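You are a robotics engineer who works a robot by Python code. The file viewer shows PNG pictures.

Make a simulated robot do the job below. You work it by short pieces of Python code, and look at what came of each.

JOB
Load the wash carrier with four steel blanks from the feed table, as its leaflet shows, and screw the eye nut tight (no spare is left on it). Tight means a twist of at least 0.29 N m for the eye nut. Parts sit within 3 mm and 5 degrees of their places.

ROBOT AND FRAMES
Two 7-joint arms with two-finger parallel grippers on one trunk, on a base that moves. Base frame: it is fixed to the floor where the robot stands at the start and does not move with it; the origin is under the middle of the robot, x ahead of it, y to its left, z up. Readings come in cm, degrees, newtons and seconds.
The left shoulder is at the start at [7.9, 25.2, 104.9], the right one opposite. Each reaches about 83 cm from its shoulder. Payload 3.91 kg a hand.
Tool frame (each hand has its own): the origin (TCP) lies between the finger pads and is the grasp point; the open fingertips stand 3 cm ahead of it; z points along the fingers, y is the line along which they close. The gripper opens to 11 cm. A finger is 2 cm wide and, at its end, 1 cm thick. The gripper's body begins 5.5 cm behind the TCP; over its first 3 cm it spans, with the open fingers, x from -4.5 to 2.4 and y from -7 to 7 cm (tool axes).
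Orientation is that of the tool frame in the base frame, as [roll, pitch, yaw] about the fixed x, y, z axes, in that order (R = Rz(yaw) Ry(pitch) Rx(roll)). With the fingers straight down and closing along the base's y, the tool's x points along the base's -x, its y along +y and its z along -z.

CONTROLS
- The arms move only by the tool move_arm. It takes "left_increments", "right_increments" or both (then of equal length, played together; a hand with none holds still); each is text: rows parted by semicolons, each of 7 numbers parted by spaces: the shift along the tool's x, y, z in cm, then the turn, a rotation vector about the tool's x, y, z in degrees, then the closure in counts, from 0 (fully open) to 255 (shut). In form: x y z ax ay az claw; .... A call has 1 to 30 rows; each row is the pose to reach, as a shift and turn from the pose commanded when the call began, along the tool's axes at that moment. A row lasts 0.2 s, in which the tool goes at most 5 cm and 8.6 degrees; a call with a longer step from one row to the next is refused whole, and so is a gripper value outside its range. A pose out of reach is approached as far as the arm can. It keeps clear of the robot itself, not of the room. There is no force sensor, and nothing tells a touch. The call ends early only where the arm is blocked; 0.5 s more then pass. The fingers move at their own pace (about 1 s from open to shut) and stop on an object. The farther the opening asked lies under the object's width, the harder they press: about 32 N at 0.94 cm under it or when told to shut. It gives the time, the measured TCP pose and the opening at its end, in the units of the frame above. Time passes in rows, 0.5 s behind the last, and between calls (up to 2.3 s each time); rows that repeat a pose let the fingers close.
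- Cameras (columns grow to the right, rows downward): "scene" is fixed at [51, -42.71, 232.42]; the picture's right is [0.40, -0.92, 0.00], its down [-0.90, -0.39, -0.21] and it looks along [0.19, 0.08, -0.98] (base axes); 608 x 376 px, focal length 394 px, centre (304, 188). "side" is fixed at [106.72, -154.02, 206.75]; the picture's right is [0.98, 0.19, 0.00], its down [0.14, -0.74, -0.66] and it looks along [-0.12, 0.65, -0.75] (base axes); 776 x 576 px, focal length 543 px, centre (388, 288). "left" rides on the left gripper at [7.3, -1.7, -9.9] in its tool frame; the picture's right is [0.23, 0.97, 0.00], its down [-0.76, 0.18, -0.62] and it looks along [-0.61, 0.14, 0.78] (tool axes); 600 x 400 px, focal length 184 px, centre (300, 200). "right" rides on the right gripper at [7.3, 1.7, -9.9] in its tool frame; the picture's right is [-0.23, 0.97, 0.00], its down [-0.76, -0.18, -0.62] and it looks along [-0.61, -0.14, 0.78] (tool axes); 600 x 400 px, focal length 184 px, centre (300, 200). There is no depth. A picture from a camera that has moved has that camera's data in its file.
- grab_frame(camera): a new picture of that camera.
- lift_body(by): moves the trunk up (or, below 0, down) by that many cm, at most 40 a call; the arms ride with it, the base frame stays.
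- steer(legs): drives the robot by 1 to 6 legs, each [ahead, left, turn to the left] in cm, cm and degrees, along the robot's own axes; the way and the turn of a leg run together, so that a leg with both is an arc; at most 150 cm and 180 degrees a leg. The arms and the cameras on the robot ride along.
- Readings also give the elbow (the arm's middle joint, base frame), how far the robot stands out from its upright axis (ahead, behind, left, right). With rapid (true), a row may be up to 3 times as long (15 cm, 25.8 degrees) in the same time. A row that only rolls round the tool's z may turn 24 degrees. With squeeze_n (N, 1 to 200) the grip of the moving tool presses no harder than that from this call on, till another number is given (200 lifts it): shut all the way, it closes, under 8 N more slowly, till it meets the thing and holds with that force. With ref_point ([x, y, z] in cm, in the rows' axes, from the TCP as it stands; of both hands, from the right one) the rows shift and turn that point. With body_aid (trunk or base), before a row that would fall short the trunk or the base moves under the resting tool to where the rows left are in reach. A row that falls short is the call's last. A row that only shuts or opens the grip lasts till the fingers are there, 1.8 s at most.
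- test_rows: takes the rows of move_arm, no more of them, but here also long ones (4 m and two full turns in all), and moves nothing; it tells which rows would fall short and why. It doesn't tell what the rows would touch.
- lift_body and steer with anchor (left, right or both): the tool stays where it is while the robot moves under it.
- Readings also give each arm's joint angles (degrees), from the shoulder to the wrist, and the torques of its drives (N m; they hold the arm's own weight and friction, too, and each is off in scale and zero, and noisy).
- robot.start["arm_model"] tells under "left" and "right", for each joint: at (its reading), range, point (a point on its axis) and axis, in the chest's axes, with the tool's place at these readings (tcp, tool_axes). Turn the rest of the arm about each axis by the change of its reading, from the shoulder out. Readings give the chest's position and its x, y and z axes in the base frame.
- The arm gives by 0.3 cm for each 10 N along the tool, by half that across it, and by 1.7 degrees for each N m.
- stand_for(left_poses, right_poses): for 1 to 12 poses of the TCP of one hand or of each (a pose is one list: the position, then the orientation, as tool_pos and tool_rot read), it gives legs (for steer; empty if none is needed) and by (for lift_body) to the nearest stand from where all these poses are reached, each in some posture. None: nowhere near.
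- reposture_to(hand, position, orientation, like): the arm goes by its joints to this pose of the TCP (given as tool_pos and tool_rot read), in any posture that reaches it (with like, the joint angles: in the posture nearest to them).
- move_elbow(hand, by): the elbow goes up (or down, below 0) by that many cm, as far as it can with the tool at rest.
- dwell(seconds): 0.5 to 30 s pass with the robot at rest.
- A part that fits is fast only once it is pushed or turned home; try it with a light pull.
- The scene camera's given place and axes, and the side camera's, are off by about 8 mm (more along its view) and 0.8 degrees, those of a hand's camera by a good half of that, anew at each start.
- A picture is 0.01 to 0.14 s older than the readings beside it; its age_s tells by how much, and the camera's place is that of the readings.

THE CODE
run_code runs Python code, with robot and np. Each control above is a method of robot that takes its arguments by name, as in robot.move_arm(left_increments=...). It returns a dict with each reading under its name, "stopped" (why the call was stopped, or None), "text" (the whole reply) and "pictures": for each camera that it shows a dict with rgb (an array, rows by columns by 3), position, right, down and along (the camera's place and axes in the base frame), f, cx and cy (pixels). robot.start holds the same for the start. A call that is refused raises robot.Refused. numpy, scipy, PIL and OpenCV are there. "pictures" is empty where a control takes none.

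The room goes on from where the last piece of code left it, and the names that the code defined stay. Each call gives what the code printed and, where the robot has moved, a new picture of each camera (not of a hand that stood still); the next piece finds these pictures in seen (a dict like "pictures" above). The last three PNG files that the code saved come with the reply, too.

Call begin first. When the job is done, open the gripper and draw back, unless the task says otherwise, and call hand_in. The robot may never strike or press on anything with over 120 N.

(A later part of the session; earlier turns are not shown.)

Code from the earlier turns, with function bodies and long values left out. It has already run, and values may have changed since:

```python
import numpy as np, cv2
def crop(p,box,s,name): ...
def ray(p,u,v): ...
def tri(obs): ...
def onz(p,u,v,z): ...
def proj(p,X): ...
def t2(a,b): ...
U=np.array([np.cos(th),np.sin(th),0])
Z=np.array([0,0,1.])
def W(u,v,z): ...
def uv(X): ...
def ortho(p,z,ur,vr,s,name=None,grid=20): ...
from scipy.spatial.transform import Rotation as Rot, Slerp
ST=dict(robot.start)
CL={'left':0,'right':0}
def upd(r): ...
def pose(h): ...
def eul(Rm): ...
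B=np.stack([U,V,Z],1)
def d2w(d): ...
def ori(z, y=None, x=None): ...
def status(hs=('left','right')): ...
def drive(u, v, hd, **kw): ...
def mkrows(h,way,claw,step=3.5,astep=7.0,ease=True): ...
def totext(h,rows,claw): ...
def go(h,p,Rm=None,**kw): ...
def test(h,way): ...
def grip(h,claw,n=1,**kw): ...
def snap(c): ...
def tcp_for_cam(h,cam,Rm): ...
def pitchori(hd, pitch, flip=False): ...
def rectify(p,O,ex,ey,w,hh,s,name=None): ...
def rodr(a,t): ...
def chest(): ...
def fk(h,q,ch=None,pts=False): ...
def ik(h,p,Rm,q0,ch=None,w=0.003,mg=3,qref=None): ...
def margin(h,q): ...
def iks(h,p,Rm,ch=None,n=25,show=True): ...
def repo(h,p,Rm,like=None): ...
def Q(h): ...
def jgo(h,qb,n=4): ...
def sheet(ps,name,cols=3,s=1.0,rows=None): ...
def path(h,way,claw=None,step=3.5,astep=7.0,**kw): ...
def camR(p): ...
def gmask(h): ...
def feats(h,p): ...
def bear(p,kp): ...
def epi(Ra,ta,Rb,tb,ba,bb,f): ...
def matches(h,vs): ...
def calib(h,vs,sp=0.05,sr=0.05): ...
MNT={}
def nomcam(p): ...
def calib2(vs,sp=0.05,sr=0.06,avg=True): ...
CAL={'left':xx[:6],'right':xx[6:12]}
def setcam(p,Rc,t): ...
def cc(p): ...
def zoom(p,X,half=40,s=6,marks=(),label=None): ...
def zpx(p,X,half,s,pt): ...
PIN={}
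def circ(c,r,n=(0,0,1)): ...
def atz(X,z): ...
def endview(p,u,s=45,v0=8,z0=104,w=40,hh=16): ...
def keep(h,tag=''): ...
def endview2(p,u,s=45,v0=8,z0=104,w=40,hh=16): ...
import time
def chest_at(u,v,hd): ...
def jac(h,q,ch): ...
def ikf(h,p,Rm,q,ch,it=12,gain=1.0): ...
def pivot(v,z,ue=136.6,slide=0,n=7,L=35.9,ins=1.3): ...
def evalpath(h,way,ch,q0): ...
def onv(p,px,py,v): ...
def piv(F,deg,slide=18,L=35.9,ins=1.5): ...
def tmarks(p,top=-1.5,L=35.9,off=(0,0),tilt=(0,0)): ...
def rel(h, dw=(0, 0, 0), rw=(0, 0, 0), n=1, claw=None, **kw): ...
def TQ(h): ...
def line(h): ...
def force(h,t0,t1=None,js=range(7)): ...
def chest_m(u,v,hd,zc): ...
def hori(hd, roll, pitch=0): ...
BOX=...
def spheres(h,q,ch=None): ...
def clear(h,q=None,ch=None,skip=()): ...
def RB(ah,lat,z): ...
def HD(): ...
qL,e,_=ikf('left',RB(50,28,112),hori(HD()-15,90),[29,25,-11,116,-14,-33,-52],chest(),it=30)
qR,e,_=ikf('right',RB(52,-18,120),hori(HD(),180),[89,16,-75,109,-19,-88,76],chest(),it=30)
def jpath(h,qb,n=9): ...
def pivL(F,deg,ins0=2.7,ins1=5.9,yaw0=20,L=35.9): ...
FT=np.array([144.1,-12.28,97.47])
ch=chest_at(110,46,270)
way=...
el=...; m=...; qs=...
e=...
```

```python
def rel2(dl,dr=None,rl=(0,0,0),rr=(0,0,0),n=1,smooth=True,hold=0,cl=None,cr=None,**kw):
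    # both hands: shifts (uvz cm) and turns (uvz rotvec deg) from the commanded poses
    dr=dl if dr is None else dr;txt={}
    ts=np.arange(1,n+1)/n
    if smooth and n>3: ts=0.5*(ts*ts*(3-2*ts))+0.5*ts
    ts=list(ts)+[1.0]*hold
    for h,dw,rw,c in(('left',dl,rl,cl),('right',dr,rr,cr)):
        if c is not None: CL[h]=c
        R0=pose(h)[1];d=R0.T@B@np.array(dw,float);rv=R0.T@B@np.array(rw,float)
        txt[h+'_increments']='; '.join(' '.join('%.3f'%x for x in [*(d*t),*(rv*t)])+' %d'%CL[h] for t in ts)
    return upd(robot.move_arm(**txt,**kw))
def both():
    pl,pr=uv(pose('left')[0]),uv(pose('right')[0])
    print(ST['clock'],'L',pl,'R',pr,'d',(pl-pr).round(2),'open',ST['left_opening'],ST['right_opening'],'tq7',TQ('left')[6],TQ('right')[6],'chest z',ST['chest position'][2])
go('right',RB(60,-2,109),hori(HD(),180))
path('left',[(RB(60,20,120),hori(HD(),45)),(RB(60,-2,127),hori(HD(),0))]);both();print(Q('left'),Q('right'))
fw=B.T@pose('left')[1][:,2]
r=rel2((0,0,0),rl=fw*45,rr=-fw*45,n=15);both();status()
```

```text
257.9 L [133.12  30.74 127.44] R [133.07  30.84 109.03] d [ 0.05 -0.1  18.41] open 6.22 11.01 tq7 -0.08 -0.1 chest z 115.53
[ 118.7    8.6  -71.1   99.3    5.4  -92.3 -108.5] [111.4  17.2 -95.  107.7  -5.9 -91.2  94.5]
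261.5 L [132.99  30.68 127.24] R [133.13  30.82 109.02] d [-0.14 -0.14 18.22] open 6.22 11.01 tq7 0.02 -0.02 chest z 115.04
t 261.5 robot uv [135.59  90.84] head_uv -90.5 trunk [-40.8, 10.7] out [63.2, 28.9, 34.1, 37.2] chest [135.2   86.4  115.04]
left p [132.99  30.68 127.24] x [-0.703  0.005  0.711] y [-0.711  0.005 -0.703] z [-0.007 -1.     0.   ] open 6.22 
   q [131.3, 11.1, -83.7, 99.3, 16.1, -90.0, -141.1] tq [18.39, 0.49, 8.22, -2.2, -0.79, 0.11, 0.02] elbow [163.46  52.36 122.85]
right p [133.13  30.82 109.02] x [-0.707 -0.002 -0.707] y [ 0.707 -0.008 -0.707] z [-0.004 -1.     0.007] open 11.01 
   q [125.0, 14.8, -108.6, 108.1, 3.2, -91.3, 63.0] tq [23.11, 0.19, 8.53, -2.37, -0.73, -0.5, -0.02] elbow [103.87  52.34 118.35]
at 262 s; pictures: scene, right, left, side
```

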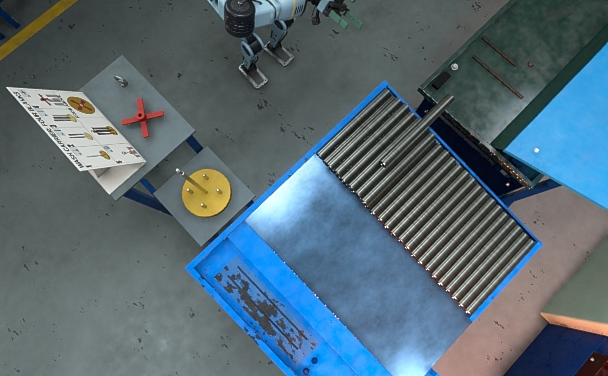

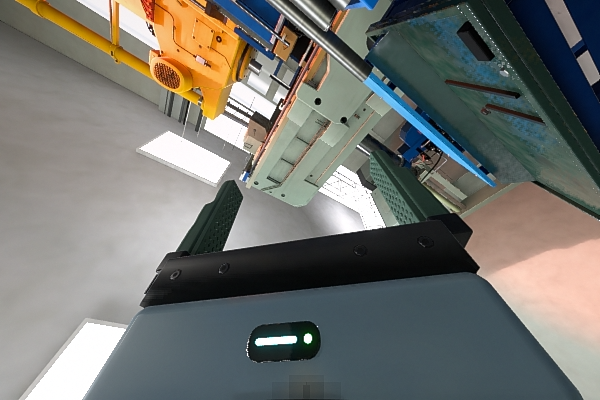

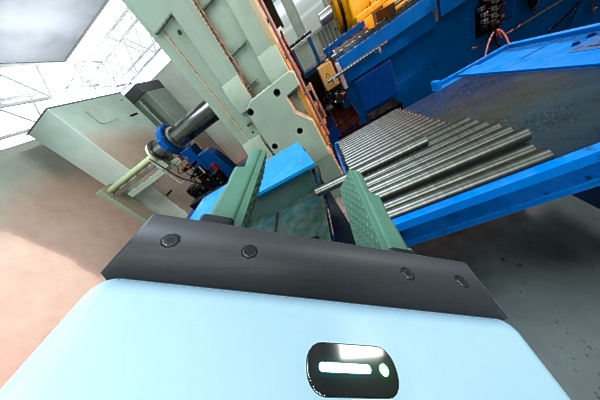

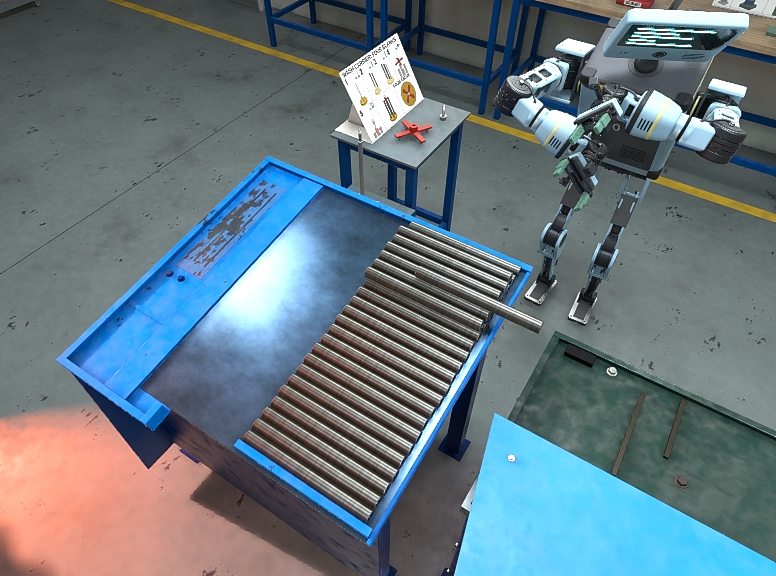

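```python
for i in range(4):
    r=rel2((0,0,-9.5),n=10);both();print('  ',Q('left'),Q('right'),uv(ST['left_elbow'])-uv(RB(0,0,0)),uv(ST['right_elbow'])-uv(RB(0,0,0)))
a=snap('side');b=snap('scene')
for i in range(2):
    r=rel2((0,0,19),n=12);both();print('  ',Q('left'),Q('right'))
crop(a,(480,0,776,330),3,'a.png')
```

```text
264.4 L [132.97  30.94 117.92] R [133.16  30.73  99.62] d [-0.19  0.21 18.3 ] open 6.22 11.01 tq7 -0.07 -0.08 chest z 115.38
   [ 122.7   11.7  -91.2  103.8    6.5  -92.  -133.3] [ 114.6   12.2 -115.   102.4   -6.8  -92.    69.4] [ 28.1  -39.16 118.26] [-30.49 -38.64 112.4 ]
266.9 L [133.09  30.93 108.29] R [132.96  30.69  90.06] d [ 0.13  0.24 18.23] open 6.22 11.01 tq7 0.03 -0.03 chest z 115.28
   [ 114.4   11.4  -98.6  103.6   -3.3  -92.6 -126.4] [ 104.7    8.6 -120.7   92.   -14.5  -90.6   76.2] [ 28.33 -39.38 113.25] [-28.27 -38.1  106.46]
269.3 L [133.08  30.91  98.99] R [133.    30.74  80.54] d [ 0.08  0.17 18.45] open 6.22 11.01 tq7 0.07 -0.06 chest z 115.32
   [ 106.3    9.4 -106.2   97.7  -11.9  -91.5 -118.7] [  94.     3.4 -125.3   75.9  -20.2  -86.8   84. ] [ 26.93 -39.1  107.85] [-25.48 -36.17 100.34]
271.9 L [133.1   30.92  89.47] R [133.1   30.83  71.18] d [ 0.    0.09 18.29] open 6.22 11.01 tq7 -0.05 -0.09 chest z 115.27
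   [  98.     5.9 -112.7   87.   -18.9  -88.9 -110.4] [  78.9   -3.1 -123.4   50.2  -30.   -77.1   91.2] [ 25.43 -37.8  103.08] [-21.42 -31.37  93.55]
274.8 L [133.05  30.9  108.52] R [132.99  30.84  90.04] d [ 0.06  0.06 18.48] open 6.22 11.01 tq7 -0.03 -0.07 chest z 115.24
   [ 115.6   11.2  -99.3  103.5   -2.3  -92.6 -125.6] [ 100.1   11.3 -114.    92.5  -19.7  -89.1   70.4]
277.5 L [133.13  30.95 127.36] R [132.98  30.89 108.9 ] d [ 0.15  0.06 18.46] open 6.22 11.01 tq7 -0.03 -0.06 chest z 115.32
   [ 131.1   11.2  -84.    99.7   16.2  -90.2 -140.8] [ 117.5   16.8 -101.2  108.1   -2.2  -91.3   55.6]
at 278 s; pictures: scene, side, a.png
```

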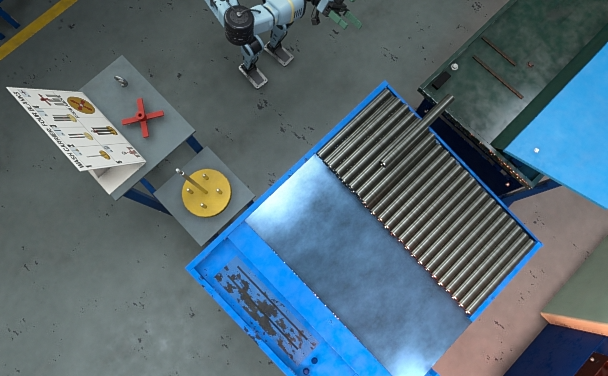

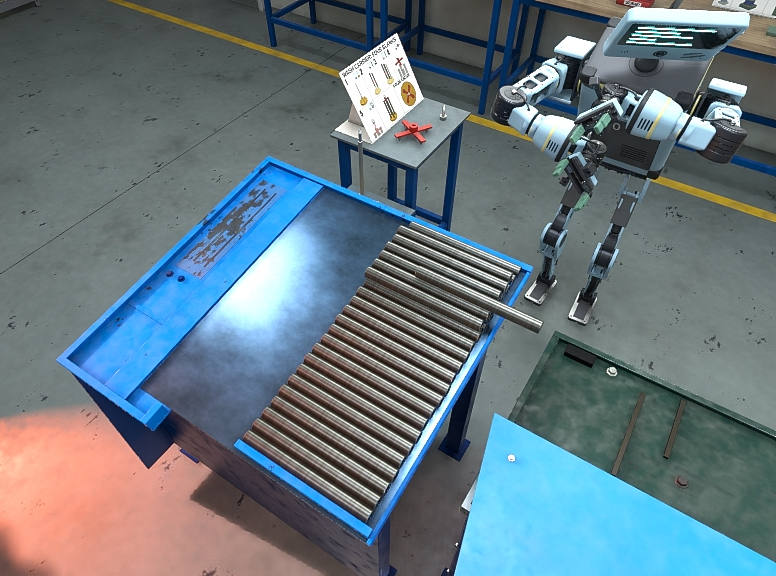

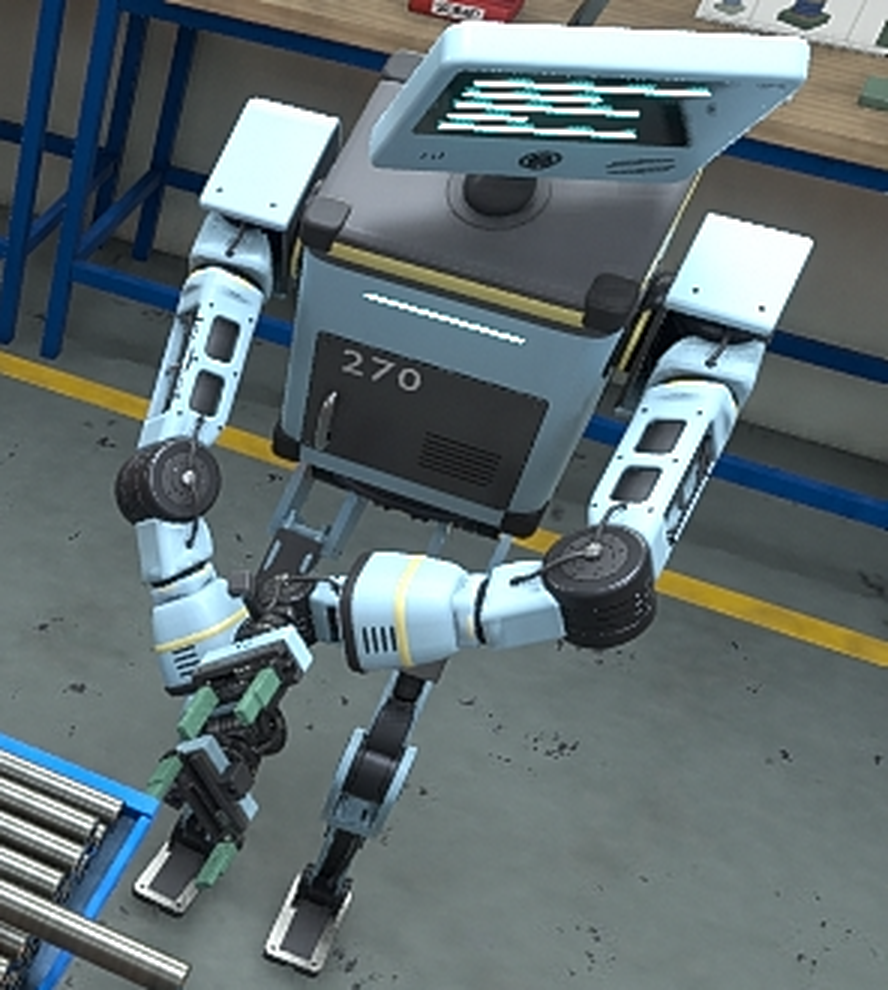

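```python
def sim(h,way,q,ch,gain=0.0):
    qs=[];pa,Ra=fk(h,q,ch)
    for p,Rm in way:
        n=int(max(1,np.linalg.norm(p-pa)/6,np.degrees(Rot.from_matrix(Ra.T@Rm).magnitude())/15));rv=Rot.from_matrix(Ra.T@Rm).as_rotvec()
        for i in range(1,n+1):
            q,e,_=ikf(h,pa+(p-pa)*i/n,Ra@Rot.from_rotvec(rv*i/n).as_matrix(),q,ch,it=4,gain=gain)
        qs.append((q,e));pa,Ra=p,Rm
    return qs
for h in('left','right'): print(sim(h,[(pose(h)[0]-38*Z,pose(h)[1])],Q(h),chest())[0][0].round())
QL0,QR0=Q('left'),Q('right')
def chest_m(u,v,hd,zc):
    ah=np.interp(zc,[106,115.9,124.2],[6.38,4.2,0.3]);pt=np.interp(zc,[106,115.9,124.2],[33,24.5,13])
    Rz=Rot.from_euler('z',hd-22,degrees=True).as_matrix()
    return W(u,v,0)+Rz@np.array([ah,0,zc]),Rz@Rot.from_euler('y',pt,degrees=True).as_matrix()
print(ST['chest axes'])
def standfor(P_,hd,ah,lat):
    a=np.radians(hd);return P_[0]-ah*np.cos(a)+lat*np.sin(a),P_[1]-ah*np.sin(a)-lat*np.cos(a)
def evalplace(k,hd,ah,lat,zc=115.3,dh=0):
    P_=uv(PIN[k]);u,v=standfor(P_,hd,ah,lat);ch=chest_m(u,v,hd,zc);out=[]
    for h,q,z0,ro in(('left',QL0,87.6,-45),('right',QR0,69.6,225)):
        qs=sim(h,[(W(P_[0],P_[1],z0+dz),hori(hd+dh,ro)) for dz in(20,10,0)],q,ch)
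        cl=min(clear(h,q,ch)[0] for q,e in qs[1:]);out.append((cl,round(min(margin(h,q) for q,e in qs)),round(max(e for q,e in qs),1)))
    return out,(round(u),round(v))
for k,hds in(('C',(-10,0,10,20)),('D',(-10,0,10)),('A',(175,185,195)),('B',(185,195,205))):
    rr=[]
    for hd in hds:
        for ah,lat in((60,-2),(66,-2),(66,-10),(70,-10)):
            o,s=evalplace(k,hd,ah,lat,zc=110 if ah>66 else 115.3);rr.append((min(o[0][0][0],o[1][0][0]),hd,ah,lat,o,s))
    rr.sort(key=lambda r:-r[0])
    for r in rr[:5]: print(k,r)
```

```text
[  98.    6. -112.   87.  -19.  -89. -111.]
[  78.   -3. -122.   50.  -31.  -77.   91.]
[[-0.3429, -0.8302, -0.4395], [0.9243, -0.3818, 0.0], [-0.1678, -0.4062, 0.8983]]
C (1.5, 20, 66, -10, [((3.7, 'fore', 'leaf'), 10, np.float64(0.0)), ((1.5, 'fore', 'feed'), 24, np.float64(0.0))], (-15, 27))
C (1.5, 20, 70, -10, [((5.2, 'fore', 'leaf'), 11, np.float64(0.0)), ((1.5, 'fore', 'feed'), 30, np.float64(0.0))], (-18, 26))
C (1.1, 10, 70, -10, [((1.1, 'fore', 'leaf'), 11, np.float64(0.0)), ((4.9, 'body', 'upper'), 30, np.float64(0.0))], (-20, 38))
C (0.8, 20, 66, -2, [((3.1, 'fore', 'leaf'), 25, np.float64(0.0)), ((0.8, 'fore', 'feed'), 11, np.float64(1.2))], (-12, 20))
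C (-0.3, 10, 66, -10, [((-0.3, 'fore', 'leaf'), 10, np.float64(0.0)), ((4.9, 'body', 'upper'), 24, np.float64(0.0))], (-16, 39))
D (3.7, 10, 70, -10, [((5.7, 'fore', 'leaf'), 11, np.float64(0.0)), ((3.7, 'fore', 'feed'), 30, np.float64(0.0))], (-20, 29))
D (3.0, 10, 66, -10, [((4.0, 'fore', 'leaf'), 10, np.float64(0.0)), ((3.0, 'fore', 'feed'), 24, np.float64(0.0))], (-16, 30))
D (2.7, 10, 66, -2, [((3.4, 'fore', 'leaf'), 25, np.float64(0.0)), ((2.7, 'fore', 'feed'), 11, np.float64(1.2))], (-15, 22))
D (0.4, 0, 70, -10, [((0.4, 'fore', 'leaf'), 11, np.float64(0.0)), ((5.0, 'cam', 'low'), 30, np.float64(0.0))], (-19, 41))
D (-1.3, 0, 66, -10, [((-1.3, 'fore', 'leaf'), 10, np.float64(0.0)), ((5.0, 'cam', 'low'), 24, np.float64(0.0))], (-15, 41))
A (3.5, 185, 66, -10, [((4.7, 'upper', 'feed'), 10, np.float64(0.0)), ((3.5, 'cam', 'upper'), 24, np.float64(0.0))], (127, 36))
A (3.3, 185, 66, -2, [((4.3, 'upper', 'feed'), 25, np.float64(0.0)), ((3.3, 'cam', 'upper'), 11, np.float64(1.2))], (126, 44))
A (3.2, 185, 60, -2, [((3.2, 'upper', 'feed'), 22, np.float64(0.0)), ((3.5, 'cam', 'upper'), 19, np.float64(0.0))], (120, 44))
A (2.7, 185, 70, -10, [((2.7, 'upper', 'feed'), 11, np.float64(0.0)), ((3.5, 'cam', 'upper'), 30, np.float64(0.0))], (131, 37))
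A (1.8, 195, 60, -2, [((6.4, 'body', 'upper'), 22, np.float64(0.0)), ((1.8, 'cam', 'upper'), 19, np.float64(0.0))], (118, 54))
B (5.1, 205, 66, -2, [((6.4, 'upper', 'feed'), 25, np.float64(0.0)), ((5.1, 'fore', 'upper'), 11, np.float64(1.2))], (121, 57))
B (5.0, 205, 66, -10, [((6.9, 'body', 'rod'), 10, np.float64(0.0)), ((5.0, 'cam', 'low'), 24, np.float64(0.0))], (124, 50))
B (4.3, 205, 70, -10, [((6.3, 'upper', 'feed'), 11, np.float64(0.0)), ((4.3, 'fore', 'upper'), 30, np.float64(0.0))], (128, 52))
B (2.5, 195, 66, -10, [((2.5, 'upper', 'feed'), 10, np.float64(0.0)), ((5.0, 'cam', 'low'), 24, np.float64(0.0))], (126, 39))
B (2.2, 195, 66, -2, [((2.2, 'upper', 'feed'), 25, np.float64(0.0)), ((6.0, 'cam', 'low'), 11, np.float64(1.2))], (124, 46))
at 278 s; pictures: none, as the robot has not moved
```

```python
def swivels(h,p,Rm,q,ch,step=12,n=12):
    q,e,_=ikf(h,p,Rm,q,ch,it=20,gain=0.5)
    if e>0.3: return []
    out=[q]
    for sg in(1,-1):
        qq=q.copy();last=None;br=[]
        for i in range(n):
            J=jac(h,qq,ch)[2];nv=np.linalg.svd(J)[2][-1]
            if last is None: nv*=np.sign(nv[2])*sg
            elif nv@last<0: nv=-nv
            last=nv;qq,e,_=ikf(h,p,Rm,qq+nv*step,ch,it=3,gain=0)
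            if e>0.3 or margin(h,qq)<4: break
            br.append(qq)
        out=out+br if sg==1 else br[::-1]+out
    return out
def bestplace(k,hd,ah,lat,zc,sg=-1):
    P_=uv(PIN[k]);u,v=standfor(P_,hd,ah,lat);ch=chest_m(u,v,hd,zc);out=[]
    for h,q,z0,ro in(('left',QL0,87.6,45*sg),('right',QR0,69.6,180-45*sg)):
        Rm=hori(hd,ro);best=(-99,)
        for qq in swivels(h,W(P_[0],P_[1],z0),Rm,q,ch,step=15,n=8):
            q2,e=sim(h,[(W(P_[0],P_[1],z0+10),Rm)],qq,ch)[0]
            mg=min(margin(h,qq),margin(h,q2))
            if mg<10 or e>0.3: continue
            c=min(clear(h,qq,ch,skip=('rod','low'))[0],clear(h,q2,ch,skip=('rod','low'))[0])
            if c[0]>best[0]: best=(c[0],c[1:],round(mg),qq.round().astype(int).tolist(),(uv(fk(h,qq,ch,True)[2][3])).round().tolist())
        out.append(best)
    return out
t0_=time.time()
for k,hds in(('C',(0,10)),('D',(0,)),('A',(183,)),('B',(192,))):
    rr=[]
    for hd in hds:
      for zc in(115.3,106):
        for ah in(62,68,74):
          for lat in(-2,-10):
            o=bestplace(k,hd,ah,lat,zc);rr.append((min(o[0][0],o[1][0]),hd,zc,ah,lat,o))
    rr.sort(key=lambda r:-r[0])
    for r in rr[:6]: print(k,r)
print(time.time()-t0_)
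```

```text
C (4.7, 10, 106, 74, -2, [(4.7, ('fore', 'leaf'), 14, [85, -2, -60, 66, -42, -54, -144], [9.0, 57.0, 86.0]), (4.9, ('body', 'upper'), 13, [97, -10, -131, 32, -16, -58, 95], [16.0, 19.0, 89.0])])
C (3.0, 10, 115.3, 62, -10, [(3.0, ('fore', 'leaf'), 11, [62, -11, -63, 63, -62, -60, -136], [11.0, 60.0, 90.0]), (4.9, ('body', 'upper'), 11, [83, 3, -136, 53, -24, -77, 103], [25.0, 21.0, 95.0])])
C (2.9, 10, 106, 74, -10, [(2.9, ('fore', 'leaf'), 10, [102, -13, -89, 47, -24, -61, -124], [11.0, 59.0, 94.0]), (4.9, ('body', 'upper'), 17, [102, 3, -130, 49, -21, -63, 98], [18.0, 20.0, 91.0])])
C (2.8, 10, 115.3, 62, -2, [(2.8, ('fore', 'leaf'), 16, [60, 3, -63, 79, -55, -61, -140], [11.0, 60.0, 88.0]), (4.9, ('body', 'upper'), 19, [66, -4, -94, 38, -57, -63, 87], [20.0, 17.0, 89.0])])
C (2.2, 10, 106, 68, -10, [(2.2, ('fore', 'leaf'), 12, [83, -10, -65, 67, -45, -64, -144], [12.0, 61.0, 85.0]), (4.9, ('body', 'upper'), 40, [88, 17, -100, 69, -41, -66, 77], [22.0, 13.0, 86.0])])
C (2.0, 10, 106, 68, -2, [(2.0, ('fore', 'leaf'), 13, [82, 4, -65, 82, -40, -65, -147], [13.0, 61.0, 84.0]), (4.9, ('body', 'upper'), 28, [82, 5, -90, 58, -47, -63, 71], [21.0, 12.0, 83.0])])
D (5.8, 0, 106, 74, -2, [(5.8, ('fore', 'leaf'), 14, [85, -2, -60, 66, -42, -54, -144], [12.0, 55.0, 86.0]), (12.8, ('body', 'upper'), 14, [77, -9, -56, 32, -82, -42, 76], [9.0, 16.0, 83.0])])
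D (3.5, 0, 115.3, 62, -10, [(3.5, ('fore', 'leaf'), 11, [62, -11, -63, 63, -62, -60, -136], [15.0, 57.0, 90.0]), (12.8, ('body', 'upper'), 29, [49, 6, -54, 53, -91, -45, 81], [10.0, 15.0, 85.0])])
D (3.5, 0, 106, 74, -10, [(3.5, ('fore', 'leaf'), 10, [102, -13, -89, 47, -24, -61, -124], [15.0, 56.0, 94.0]), (12.8, ('body', 'upper'), 28, [72, 5, -55, 49, -75, -39, 70], [7.0, 16.0, 80.0])])
D (3.0, 0, 115.3, 62, -2, [(3.0, ('fore', 'leaf'), 16, [60, 3, -63, 79, -55, -61, -140], [15.0, 57.0, 88.0]), (12.8, ('body', 'upper'), 13, [51, -10, -44, 38, -107, -46, 84], [11.0, 16.0, 86.0])])
D (2.0, 0, 106, 68, -10, [(2.0, ('fore', 'leaf'), 12, [83, -10, -65, 67, -45, -64, -144], [17.0, 58.0, 85.0]), (12.8, ('body', 'upper'), 28, [56, 5, -39, 69, -79, -34, 54], [6.0, 15.0, 75.0])])
D (1.6, 0, 106, 68, -2, [(1.6, ('fore', 'leaf'), 13, [82, 4, -65, 82, -40, -65, -147], [17.0, 58.0, 84.0]), (12.8, ('body', 'upper'), 14, [59, -6, -40, 58, -87, -38, 57], [7.0, 14.0, 76.0])])
A (3.9, 183, 115.3, 62, -2, [(7.3, ('body', 'upper'), 12, [109, -6, -135, 79, 0, -88, -91], [84.0, 20.0, 109.0]), (3.9, ('cam', 'upper'), 11, [78, -10, -136, 38, -20, -72, 100], [90.0, 58.0, 93.0])])
A (3.9, 183, 115.3, 62, -10, [(3.9, ('upper', 'feed'), 12, [96, -11, -117, 63, -12, -82, -106], [87.0, 16.0, 103.0]), (3.9, ('cam', 'upper'), 11, [83, 3, -136, 53, -24, -77, 103], [88.0, 57.0, 95.0])])
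A (3.9, 183, 106, 62, -2, [(7.3, ('body', 'upper'), 13, [134, -5, -134, 95, 11, -91, -90], [82.0, 19.0, 109.0]), (3.9, ('cam', 'upper'), 29, [91, 8, -111, 74, -33, -81, 76], [85.0, 67.0, 86.0])])
A (3.9, 183, 106, 68, -2, [(7.3, ('body', 'upper'), 11, [132, -6, -136, 82, 11, -80, -90], [88.0, 20.0, 108.0]), (3.9, ('cam', 'upper'), 17, [101, -2, -130, 58, -16, -75, 91], [89.0, 62.0, 91.0])])
A (3.9, 183, 106, 74, -2, [(6.7, ('upper', 'feed'), 18, [125, -5, -128, 66, 4, -69, -98], [94.0, 20.0, 104.0]), (3.9, ('cam', 'upper'), 13, [97, -10, -131, 32, -16, -58, 95], [97.0, 58.0, 89.0])])
A (3.5, 183, 106, 62, -10, [(3.5, ('upper', 'row1'), 10, [126, -13, -125, 81, 10, -90, -100], [83.0, 16.0, 105.0]), (3.9, ('cam', 'upper'), 25, [98, 17, -122, 83, -30, -84, 84], [84.0, 64.0, 90.0])])
B (7.7, 192, 115.3, 62, -2, [(7.7, ('fore', 'feed'), 12, [109, -6, -135, 79, 0, -88, -91], [87.0, 15.0, 109.0]), (10.5, ('fore', 'upper'), 13, [51, -10, -44, 38, -107, -46, 84], [96.0, 55.0, 86.0])])
B (7.1, 192, 106, 68, -2, [(7.1, ('upper', 'feed'), 11, [132, -6, -136, 82, 11, -80, -90], [91.0, 16.0, 108.0]), (10.7, ('fore', 'upper'), 14, [59, -6, -40, 58, -87, -38, 57], [99.0, 58.0, 76.0])])
B (6.5, 192, 106, 62, -2, [(6.5, ('upper', 'row1'), 13, [134, -5, -134, 95, 11, -91, -90], [85.0, 14.0, 109.0]), (10.7, ('fore', 'upper'), 12, [47, -6, -36, 74, -89, -36, 48], [99.0, 58.0, 74.0])])
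B (5.3, 192, 106, 74, -2, [(5.3, ('upper', 'feed'), 18, [125, -5, -128, 66, 4, -69, -98], [97.0, 16.0, 104.0]), (11.1, ('fore', 'upper'), 12, [74, -11, -46, 32, -92, -39, 76], [99.0, 55.0, 82.0])])
B (2.9, 192, 106, 62, -10, [(2.9, ('upper', 'row2'), 10, [126, -13, -125, 81, 10, -90, -100], [87.0, 11.0, 105.0]), (11.0, ('fore', 'upper'), 28, [44, 5, -35, 83, -80, -33, 46], [101.0, 57.0, 73.0])])
B (2.0, 192, 115.3, 62, -10, [(2.0, ('fore', 'feed'), 12, [96, -11, -117, 63, -12, -82, -106], [91.0, 11.0, 103.0]), (11.3, ('fore', 'upper'), 16, [43, 0, -36, 53, -111, -36, 83], [99.0, 53.0, 84.0])])
19.827115535736084
at 278 s; pictures: none, as the robot has not moved
```

```python
del BOX['leaf']
for i in range(5):
    a0,a1=i/5,(i+1)/5
    BOX['leaf%d'%i]=([31.5+15.6*a0,55,104.2-25*a1],[32.3+15.6*a1,98,104.2-25*a0])
BOX['leafbase']=([29,55,77],[48,98,79]);BOX['strut']=([29,72,77],[46,80,102])
fw=B.T@pose('left')[1][:,2]
rel2((0,0,0),rl=-fw*45,rr=fw*45,n=6)
path('left',[(RB(60,20,120),hori(HD(),45)),(RB(54,31,110),hori(HD()-20,90))])
go('right',RB(56,-20,116),hori(HD(),180))
upd(robot.lift_body(by=-3))
print(Q('left'),Q('right'),uv(ST['right_elbow'])-uv(RB(0,0,0)))
ch=chest_at(110,50,270)
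for h in('left','right'): print(clear(h,Q(h),ch),uv(fk(h,Q(h),ch)[0]))
p0,R0=pivL(FT,0)
way=[(p0-8*R0[:,2]+6*Z,R0),(p0-8*R0[:,2],R0)]+[pivL(FT,d) for d in range(0,91,15)]
for q,e in sim('left',way,Q('left'),ch): print(q.round(),round(e,1),clear('left',q,ch))
for q,e in sim('right',[(W(108,-3,109),hori(270,180)),(W(108,-12.3,109),hori(270,180)),(W(108,-12.3,109),hori(270,225))],Q('right'),ch): print(q.round(),round(e,1),clear('right',q,ch))
```

```text
[ 45.2  74.1 -16.9 130.7  10.1 -26.1 -23.8] [ 72.7  30.3 -32.4 133.9  -5.2 -80.8  43.6] [-41.11 -28.9   91.55]
[(8.4, 'body', 'feed'), (8.7, 'body', 'row2')] [141.02  -3.83 107.1 ]
[(3.3, 'fore', 'feed'), (4.4, 'upper', 'feed')] [ 89.99  -5.91 113.04]
[ 34.  73. -11. 125.   2. -17. -20.] 0.0 [(8.6, 'body', 'feed'), (11.0, 'body', 'row2')]
[ 28.  64. -10. 121.  -5. -13. -22.] 0.0 [(6.0, 'body', 'green'), (7.7, 'body', 'feed')]
[ 55.  58. -33. 109.  -2. -14. -27.] 0.0 [(5.0, 'body', 'feed'), (6.0, 'body', 'green')]
[ 85.  68. -56. 115.  17. -26. -42.] 0.0 [(7.8, 'body', 'feed'), (8.5, 'body', 'row2')]
[103.  61. -62. 119.  24. -49. -57.] 0.0 [(10.8, 'body', 'row2'), (13.3, 'body', 'row1')]
[115.  49. -66. 117.  22. -68. -69.] 0.0 [(15.5, 'body', 'row2'), (17.3, 'fore', 'row2')]
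[124.  35. -71. 112.  16. -80. -79.] 0.0 [(18.2, 'fore', 'row2'), (19.6, 'fore', 'feed')]
[131.  21. -77. 103.  17. -85. -89.] 0.0 [(18.6, 'fore', 'row2'), (19.4, 'upper', 'feed')]
[135.   8. -83.  93.  17. -87. -98.] 0.0 [(18.6, 'upper', 'row2'), (18.9, 'fore', 'row2')]
[ 76.   5. -56. 123. -32. -91.  48.] 0.0 [(1.2, 'fore', 'feed'), (1.3, 'upper', 'feed')]
[ 81.   5. -51. 106. -27. -78.  52.] 0.0 [(-1.9, 'fore', 'feed'), (-0.6, 'fore', 'row1')]
[ 92.  12. -64. 106. -19. -83.  20.] 0.0 [(-2.0, 'upper', 'feed'), (-0.3, 'fore', 'feed')]
at 286 s; pictures: scene, right, left, side
```

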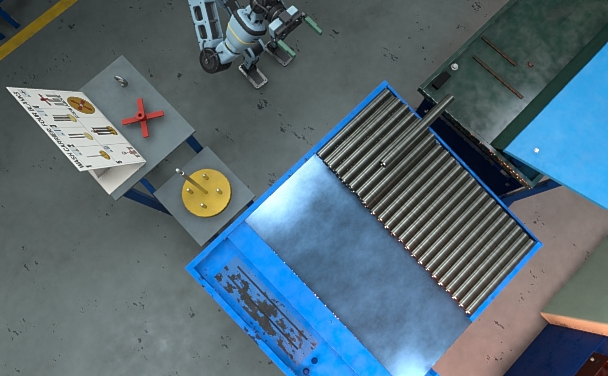

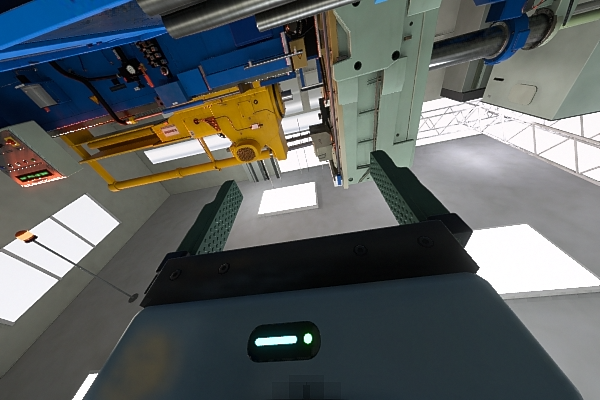

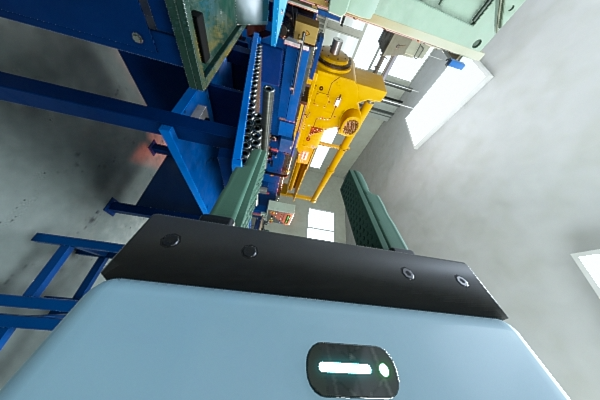

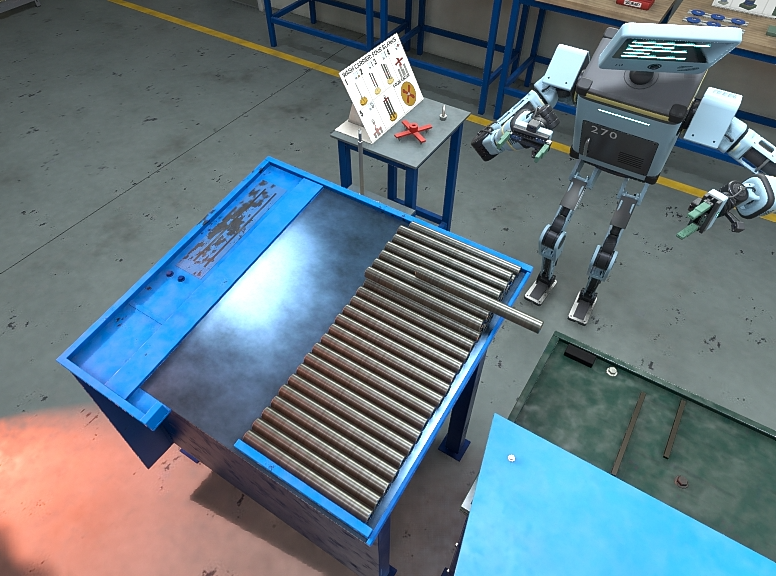

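```python
upd(robot.move_elbow(hand='right',by=22));print(Q('right'),uv(ST['right_elbow'])-uv(RB(0,0,0)))
for ah,lat,z in[(60,-2,109),(56,-20,116)]:
    pr=sim('right',[(RB(ah,lat,z),hori(HD(),180))],Q('right'),chest())[0][0]
    go('right',RB(ah,lat,z),hori(HD(),180));print(pr.round(),Q('right'),uv(ST['right_elbow'])-uv(RB(0,0,0)))
status()
```

```text
[126.   52.1 -93.3 134.    4.3 -81.6  91.3] [-50.28 -29.23 113.32]
[121.  17. -95. 110.   0. -93.  95.] [121.5  17.2 -95.4 110.2   0.6 -93.2  95.2] [-32.83 -39.34 111.41]
[130.  52. -90. 133.  10. -82.  89.] [128.   52.2 -89.6 133.    9.7 -81.1  88.2] [-50.14 -28.97 114.51]
t 291.4 robot uv [135.59  90.83] head_uv -90.5 trunk [-37.3, 14.1] out [59.2, 29.9, 64.7, 56.0] chest [135.28  85.72 112.16]
left p [166.14  36.59 106.92] x [ 0.937 -0.35  -0.002] y [-0.001 -0.007  1.   ] z [-0.35  -0.937 -0.007] open 6.22 
   q [45.3, 74.2, -16.9, 130.8, 10.2, -26.2, -23.7] tq [10.59, 10.73, 7.85, 1.46, -0.17, 0.35, -0.03] elbow [192.01  77.86 102.35]
right p [114.9   34.89 116.11] x [-0.001  0.003 -1.   ] y [ 1.    -0.009 -0.001] z [-0.009 -1.    -0.003] open 11.01 
   q [128.0, 52.2, -89.6, 133.0, 9.7, -81.1, 88.2] tq [18.71, -1.55, 8.2, -2.94, -0.73, -0.13, -0.02] elbow [ 85.45  61.86 114.51]
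at 291 s; pictures: scene, right, side
```

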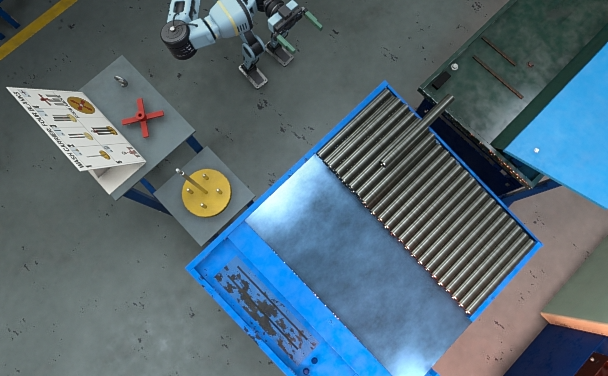

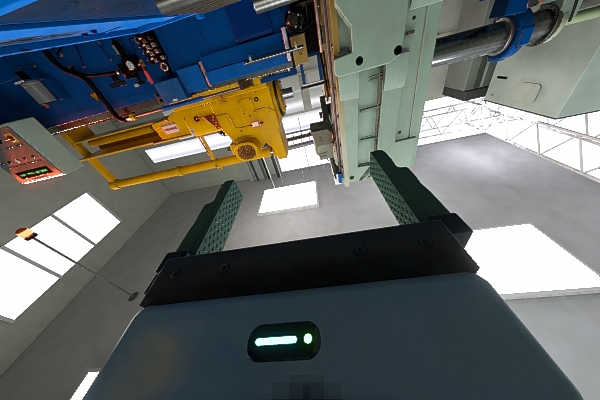

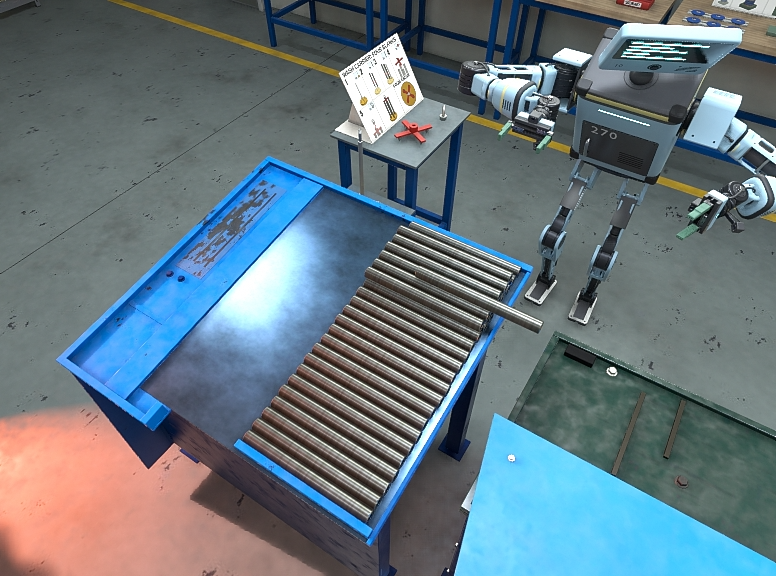

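```python
def safe(h,way,minc=2.0,skip=(),**kw):
    rows=mkrows(h,way,0,step=4,astep=12);qs=sim(h,rows,Q(h),chest())
    c=min(clear(h,q,skip=skip)[0] for q,e in qs);mg=min(margin(h,q) for q,e in qs);e=max(e for q,e in qs)
    if c[0]<minc or e>0.6: raise RuntimeError('unsafe %s margin %.0f err %.1f'%(c,mg,e))
    r=path(h,way,**kw);ca=clear(h,skip=skip)[0]
    if r['bad'] or ca[0]<minc-1: raise RuntimeError('move off %s'%(ca,))
    return r
drive(110,50,270);status()
p0,R0=pivL(FT,0)
safe('left',[(p0-8*R0[:,2]+6*Z,R0),(p0-7*R0[:,2],R0)],claw=100,step=2)
a=keep('left')
F=W(*FT)
sheet([zoom(a,F,80,6,marks=[circ(F,1.72,U),circ(F,.95,U),circ(F-10*U,1.74,U)])],'a.png',cols=1)
line('left')
```

```text
t 294.6 robot uv [109.64  49.95] head_uv -89.5 trunk [-37.6, 13.9] out [59.2, 29.9, 64.7, 56.0] chest [109.61  44.8  112.  ]
left p [141.15  -3.83 106.99] x [ 0.942 -0.335 -0.002] y [-0.001 -0.007  1.   ] z [-0.335 -0.942 -0.007] open 6.22 
   q [45.3, 74.2, -16.9, 130.8, 10.2, -26.2, -23.7] tq [10.38, 10.65, 7.83, 1.92, -0.24, 0.38, -0.1] elbow [166.6   37.74 102.29]
right p [ 90.04  -6.34 116.08] x [-0.001  0.003 -1.   ] y [ 1.     0.003 -0.001] z [ 0.003 -1.    -0.003] open 11.01 
   q [128.1, 52.2, -89.5, 133.0, 9.8, -81.2, 88.1] tq [18.58, -1.36, 8.34, -2.35, -0.8, 0.13, -0.09] elbow [ 59.9   20.17 114.69]
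296.5 [143.92  -5.74  97.52] [-0.349 -0.937  0.003] open 6.72 [10.41 11.27  7.79  3.6  -0.03  0.36 -0.02]
at 296 s; pictures: scene, right, left, side, a.png
```

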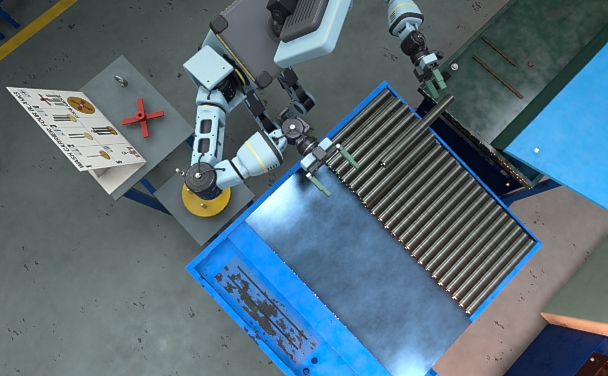

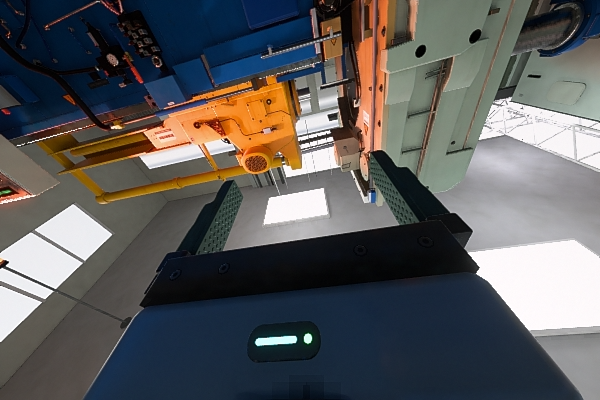

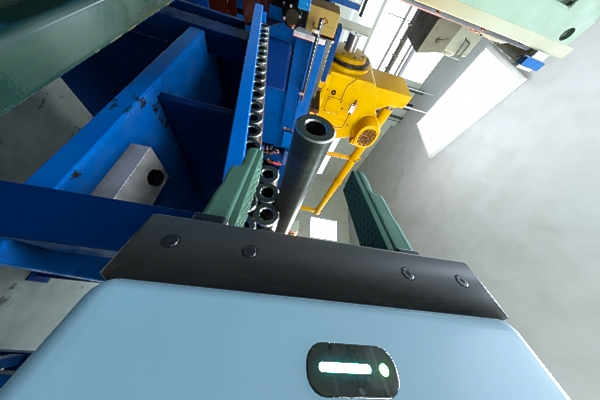

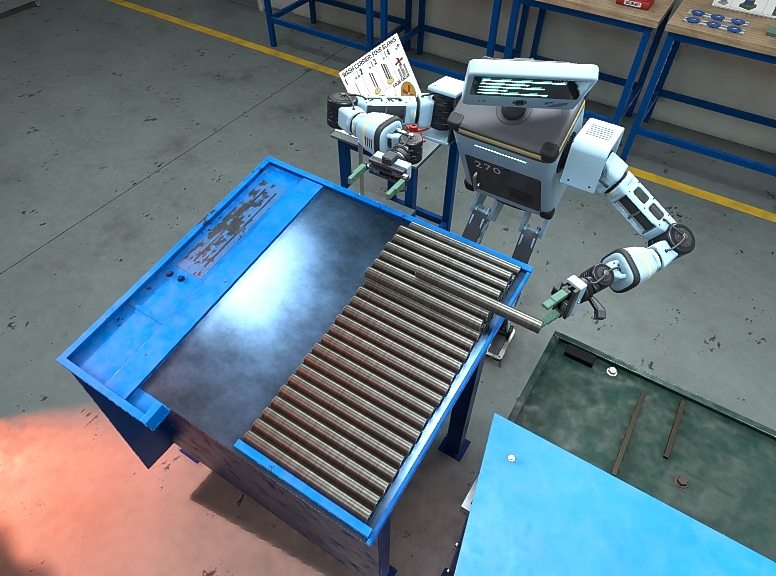

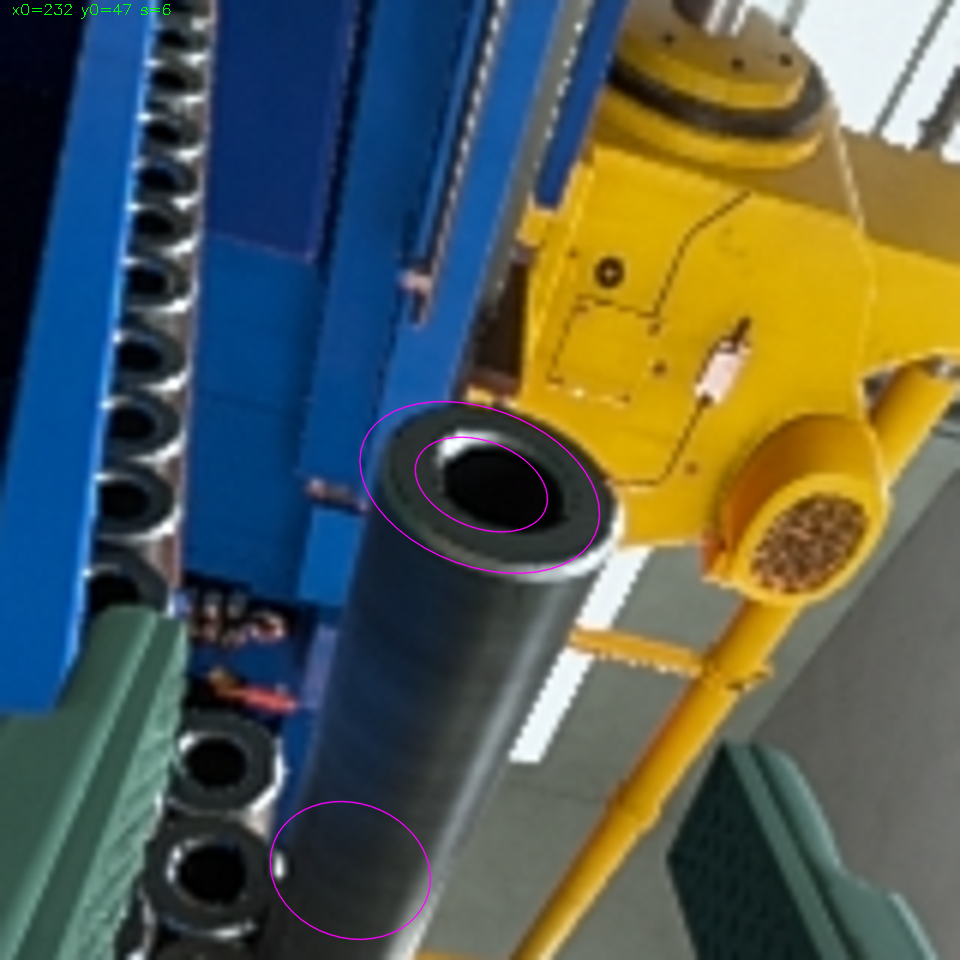

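```python
def pivL(F,deg,ins0=2.7,yaw0=20,L=35.9):
    a=np.radians(deg);d=np.array([np.cos(a),0,np.sin(a)]);nn=np.array([-np.sin(a),0,np.cos(a)])
    E=np.array([F[0]-L,F[1],F[2]-1.5]);c=E+1.5*nn+(L-ins0)*d
    y=np.radians(yaw0*(1-np.clip((deg-8)/22,0,1)))
    z=np.array([0,-np.cos(y),0])-np.sin(y)*d
    return (W(*c),ori(z,x=d))
def incam(h,rgb=None):
    # the hand's camera in its own tool frame
    t,Rc=MNT[h];c=CAL[h];R2=Rc@Rot.from_rotvec(c[3:],degrees=True).as_matrix()
    return dict(position=t+Rc@c[:3],right=R2[:,0],down=R2[:,1],along=R2[:,2],f=184.5,cx=300.,cy=200.,rgb=rgb)
FT=np.array([144.0,-12.28,97.58])
p0,R0=pivL(FT,0)
safe('left',[(p0,R0)],step=1.5);go('left',p0,R0);line('left');t0=TQ('left')
grip('left',255,n=3);line('left');g0=keep('left')
safe('left',[pivL(FT,d) for d in np.arange(1.5,15.1,1.5)]);line('left');g1=keep('left')
sheet([zoom(p,np.array([310,150]),90,5) for p in (g0,g1)],'a.png',cols=2)
```

```text
298.4 [141.41 -12.2   97.55] [-0.339 -0.941 -0.002] open 6.72 [12.98  9.23  8.13  3.87 -0.05  0.56  0.07]
299.6 [141.42 -12.21  97.59] [-0.339 -0.941  0.002] open 3.52 [11.85  8.78  6.79  3.42 -0.14  0.18 -0.12]
302.7 [139.89 -12.24 106.15] [-0.23  -0.971 -0.066] open 3.52 [19.82  7.25 13.53  3.68 -1.51  1.08 -0.37]
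at 303 s; pictures: scene, left, side, a.png
```

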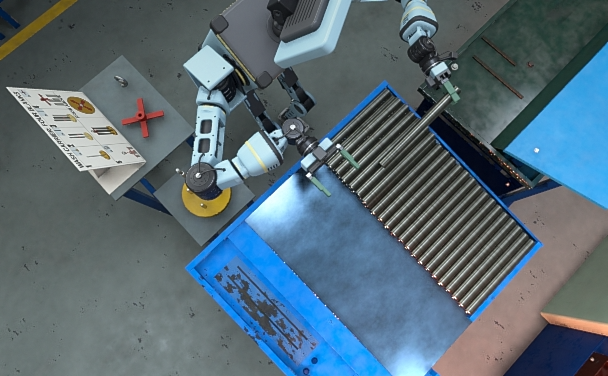

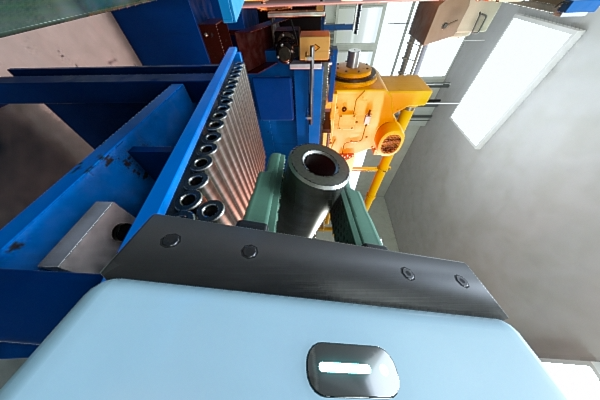

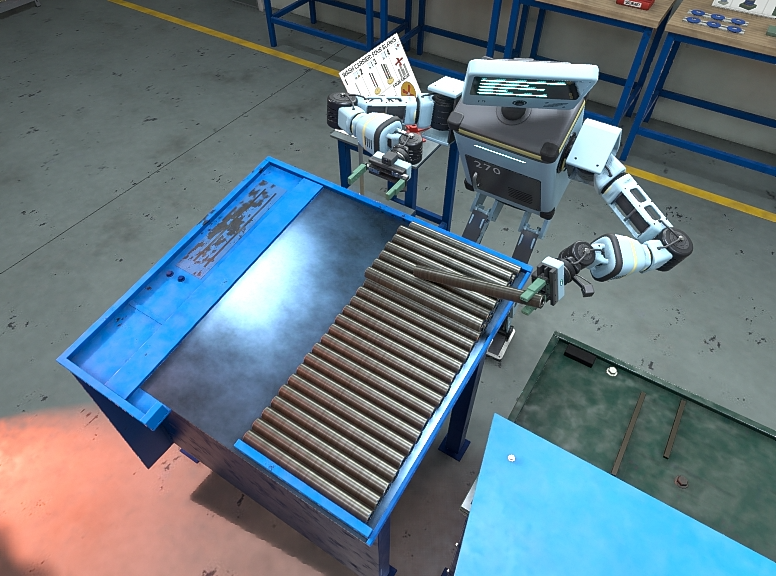

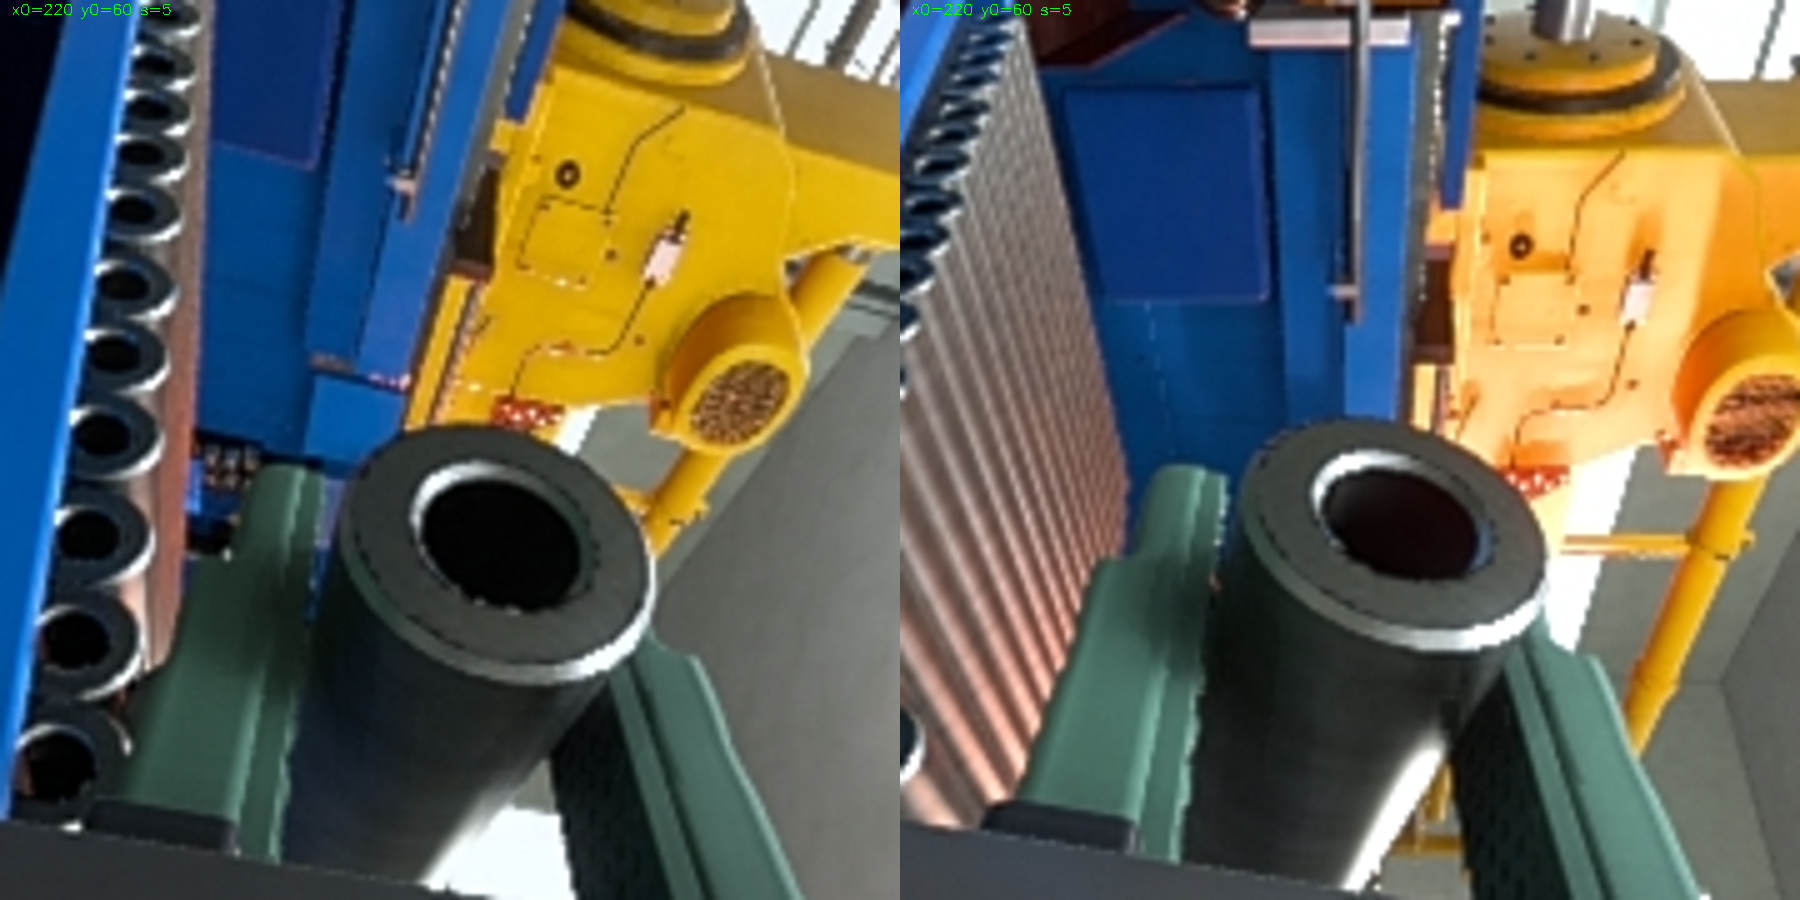

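```python
def inz(h,p,half=90,s=5,c=(310,150),marks=()):
    return zoom(incam(h,p['rgb']),np.array(c),half,s,marks=marks)
def endmarks(x,z=0,y=0,n=(1,0,0)): return [circ([x,y,z],1.72,n),circ([x,y,z],.95,n)]
safe('left',[pivL(FT,d) for d in np.arange(16.5,35.1,1.5)]);line('left');g0=keep('left')
safe('left',[pivL(FT,d) for d in np.arange(36,60.1,1.5)]);line('left');g1=keep('left')
sheet([inz('left',p,marks=endmarks(2.7)) for p in (g0,g1)],'a.png',cols=2)
print(uv(pivL(FT,60)[0]))
```

```text
305.8 [134.57 -12.2  115.92] [-0.    -1.     0.006] open 3.49 [20.47  1.48 11.12  2.68 -1.77  1.24 -0.41]
309.5 [123.46 -12.21 125.66] [ 0.002 -1.     0.002] open 3.49 [22.19 -1.21  9.26  0.57 -1.64  1.18 -0.05]
[123.4  -12.28 125.58]
at 309 s; pictures: scene, left, side, a.png
```

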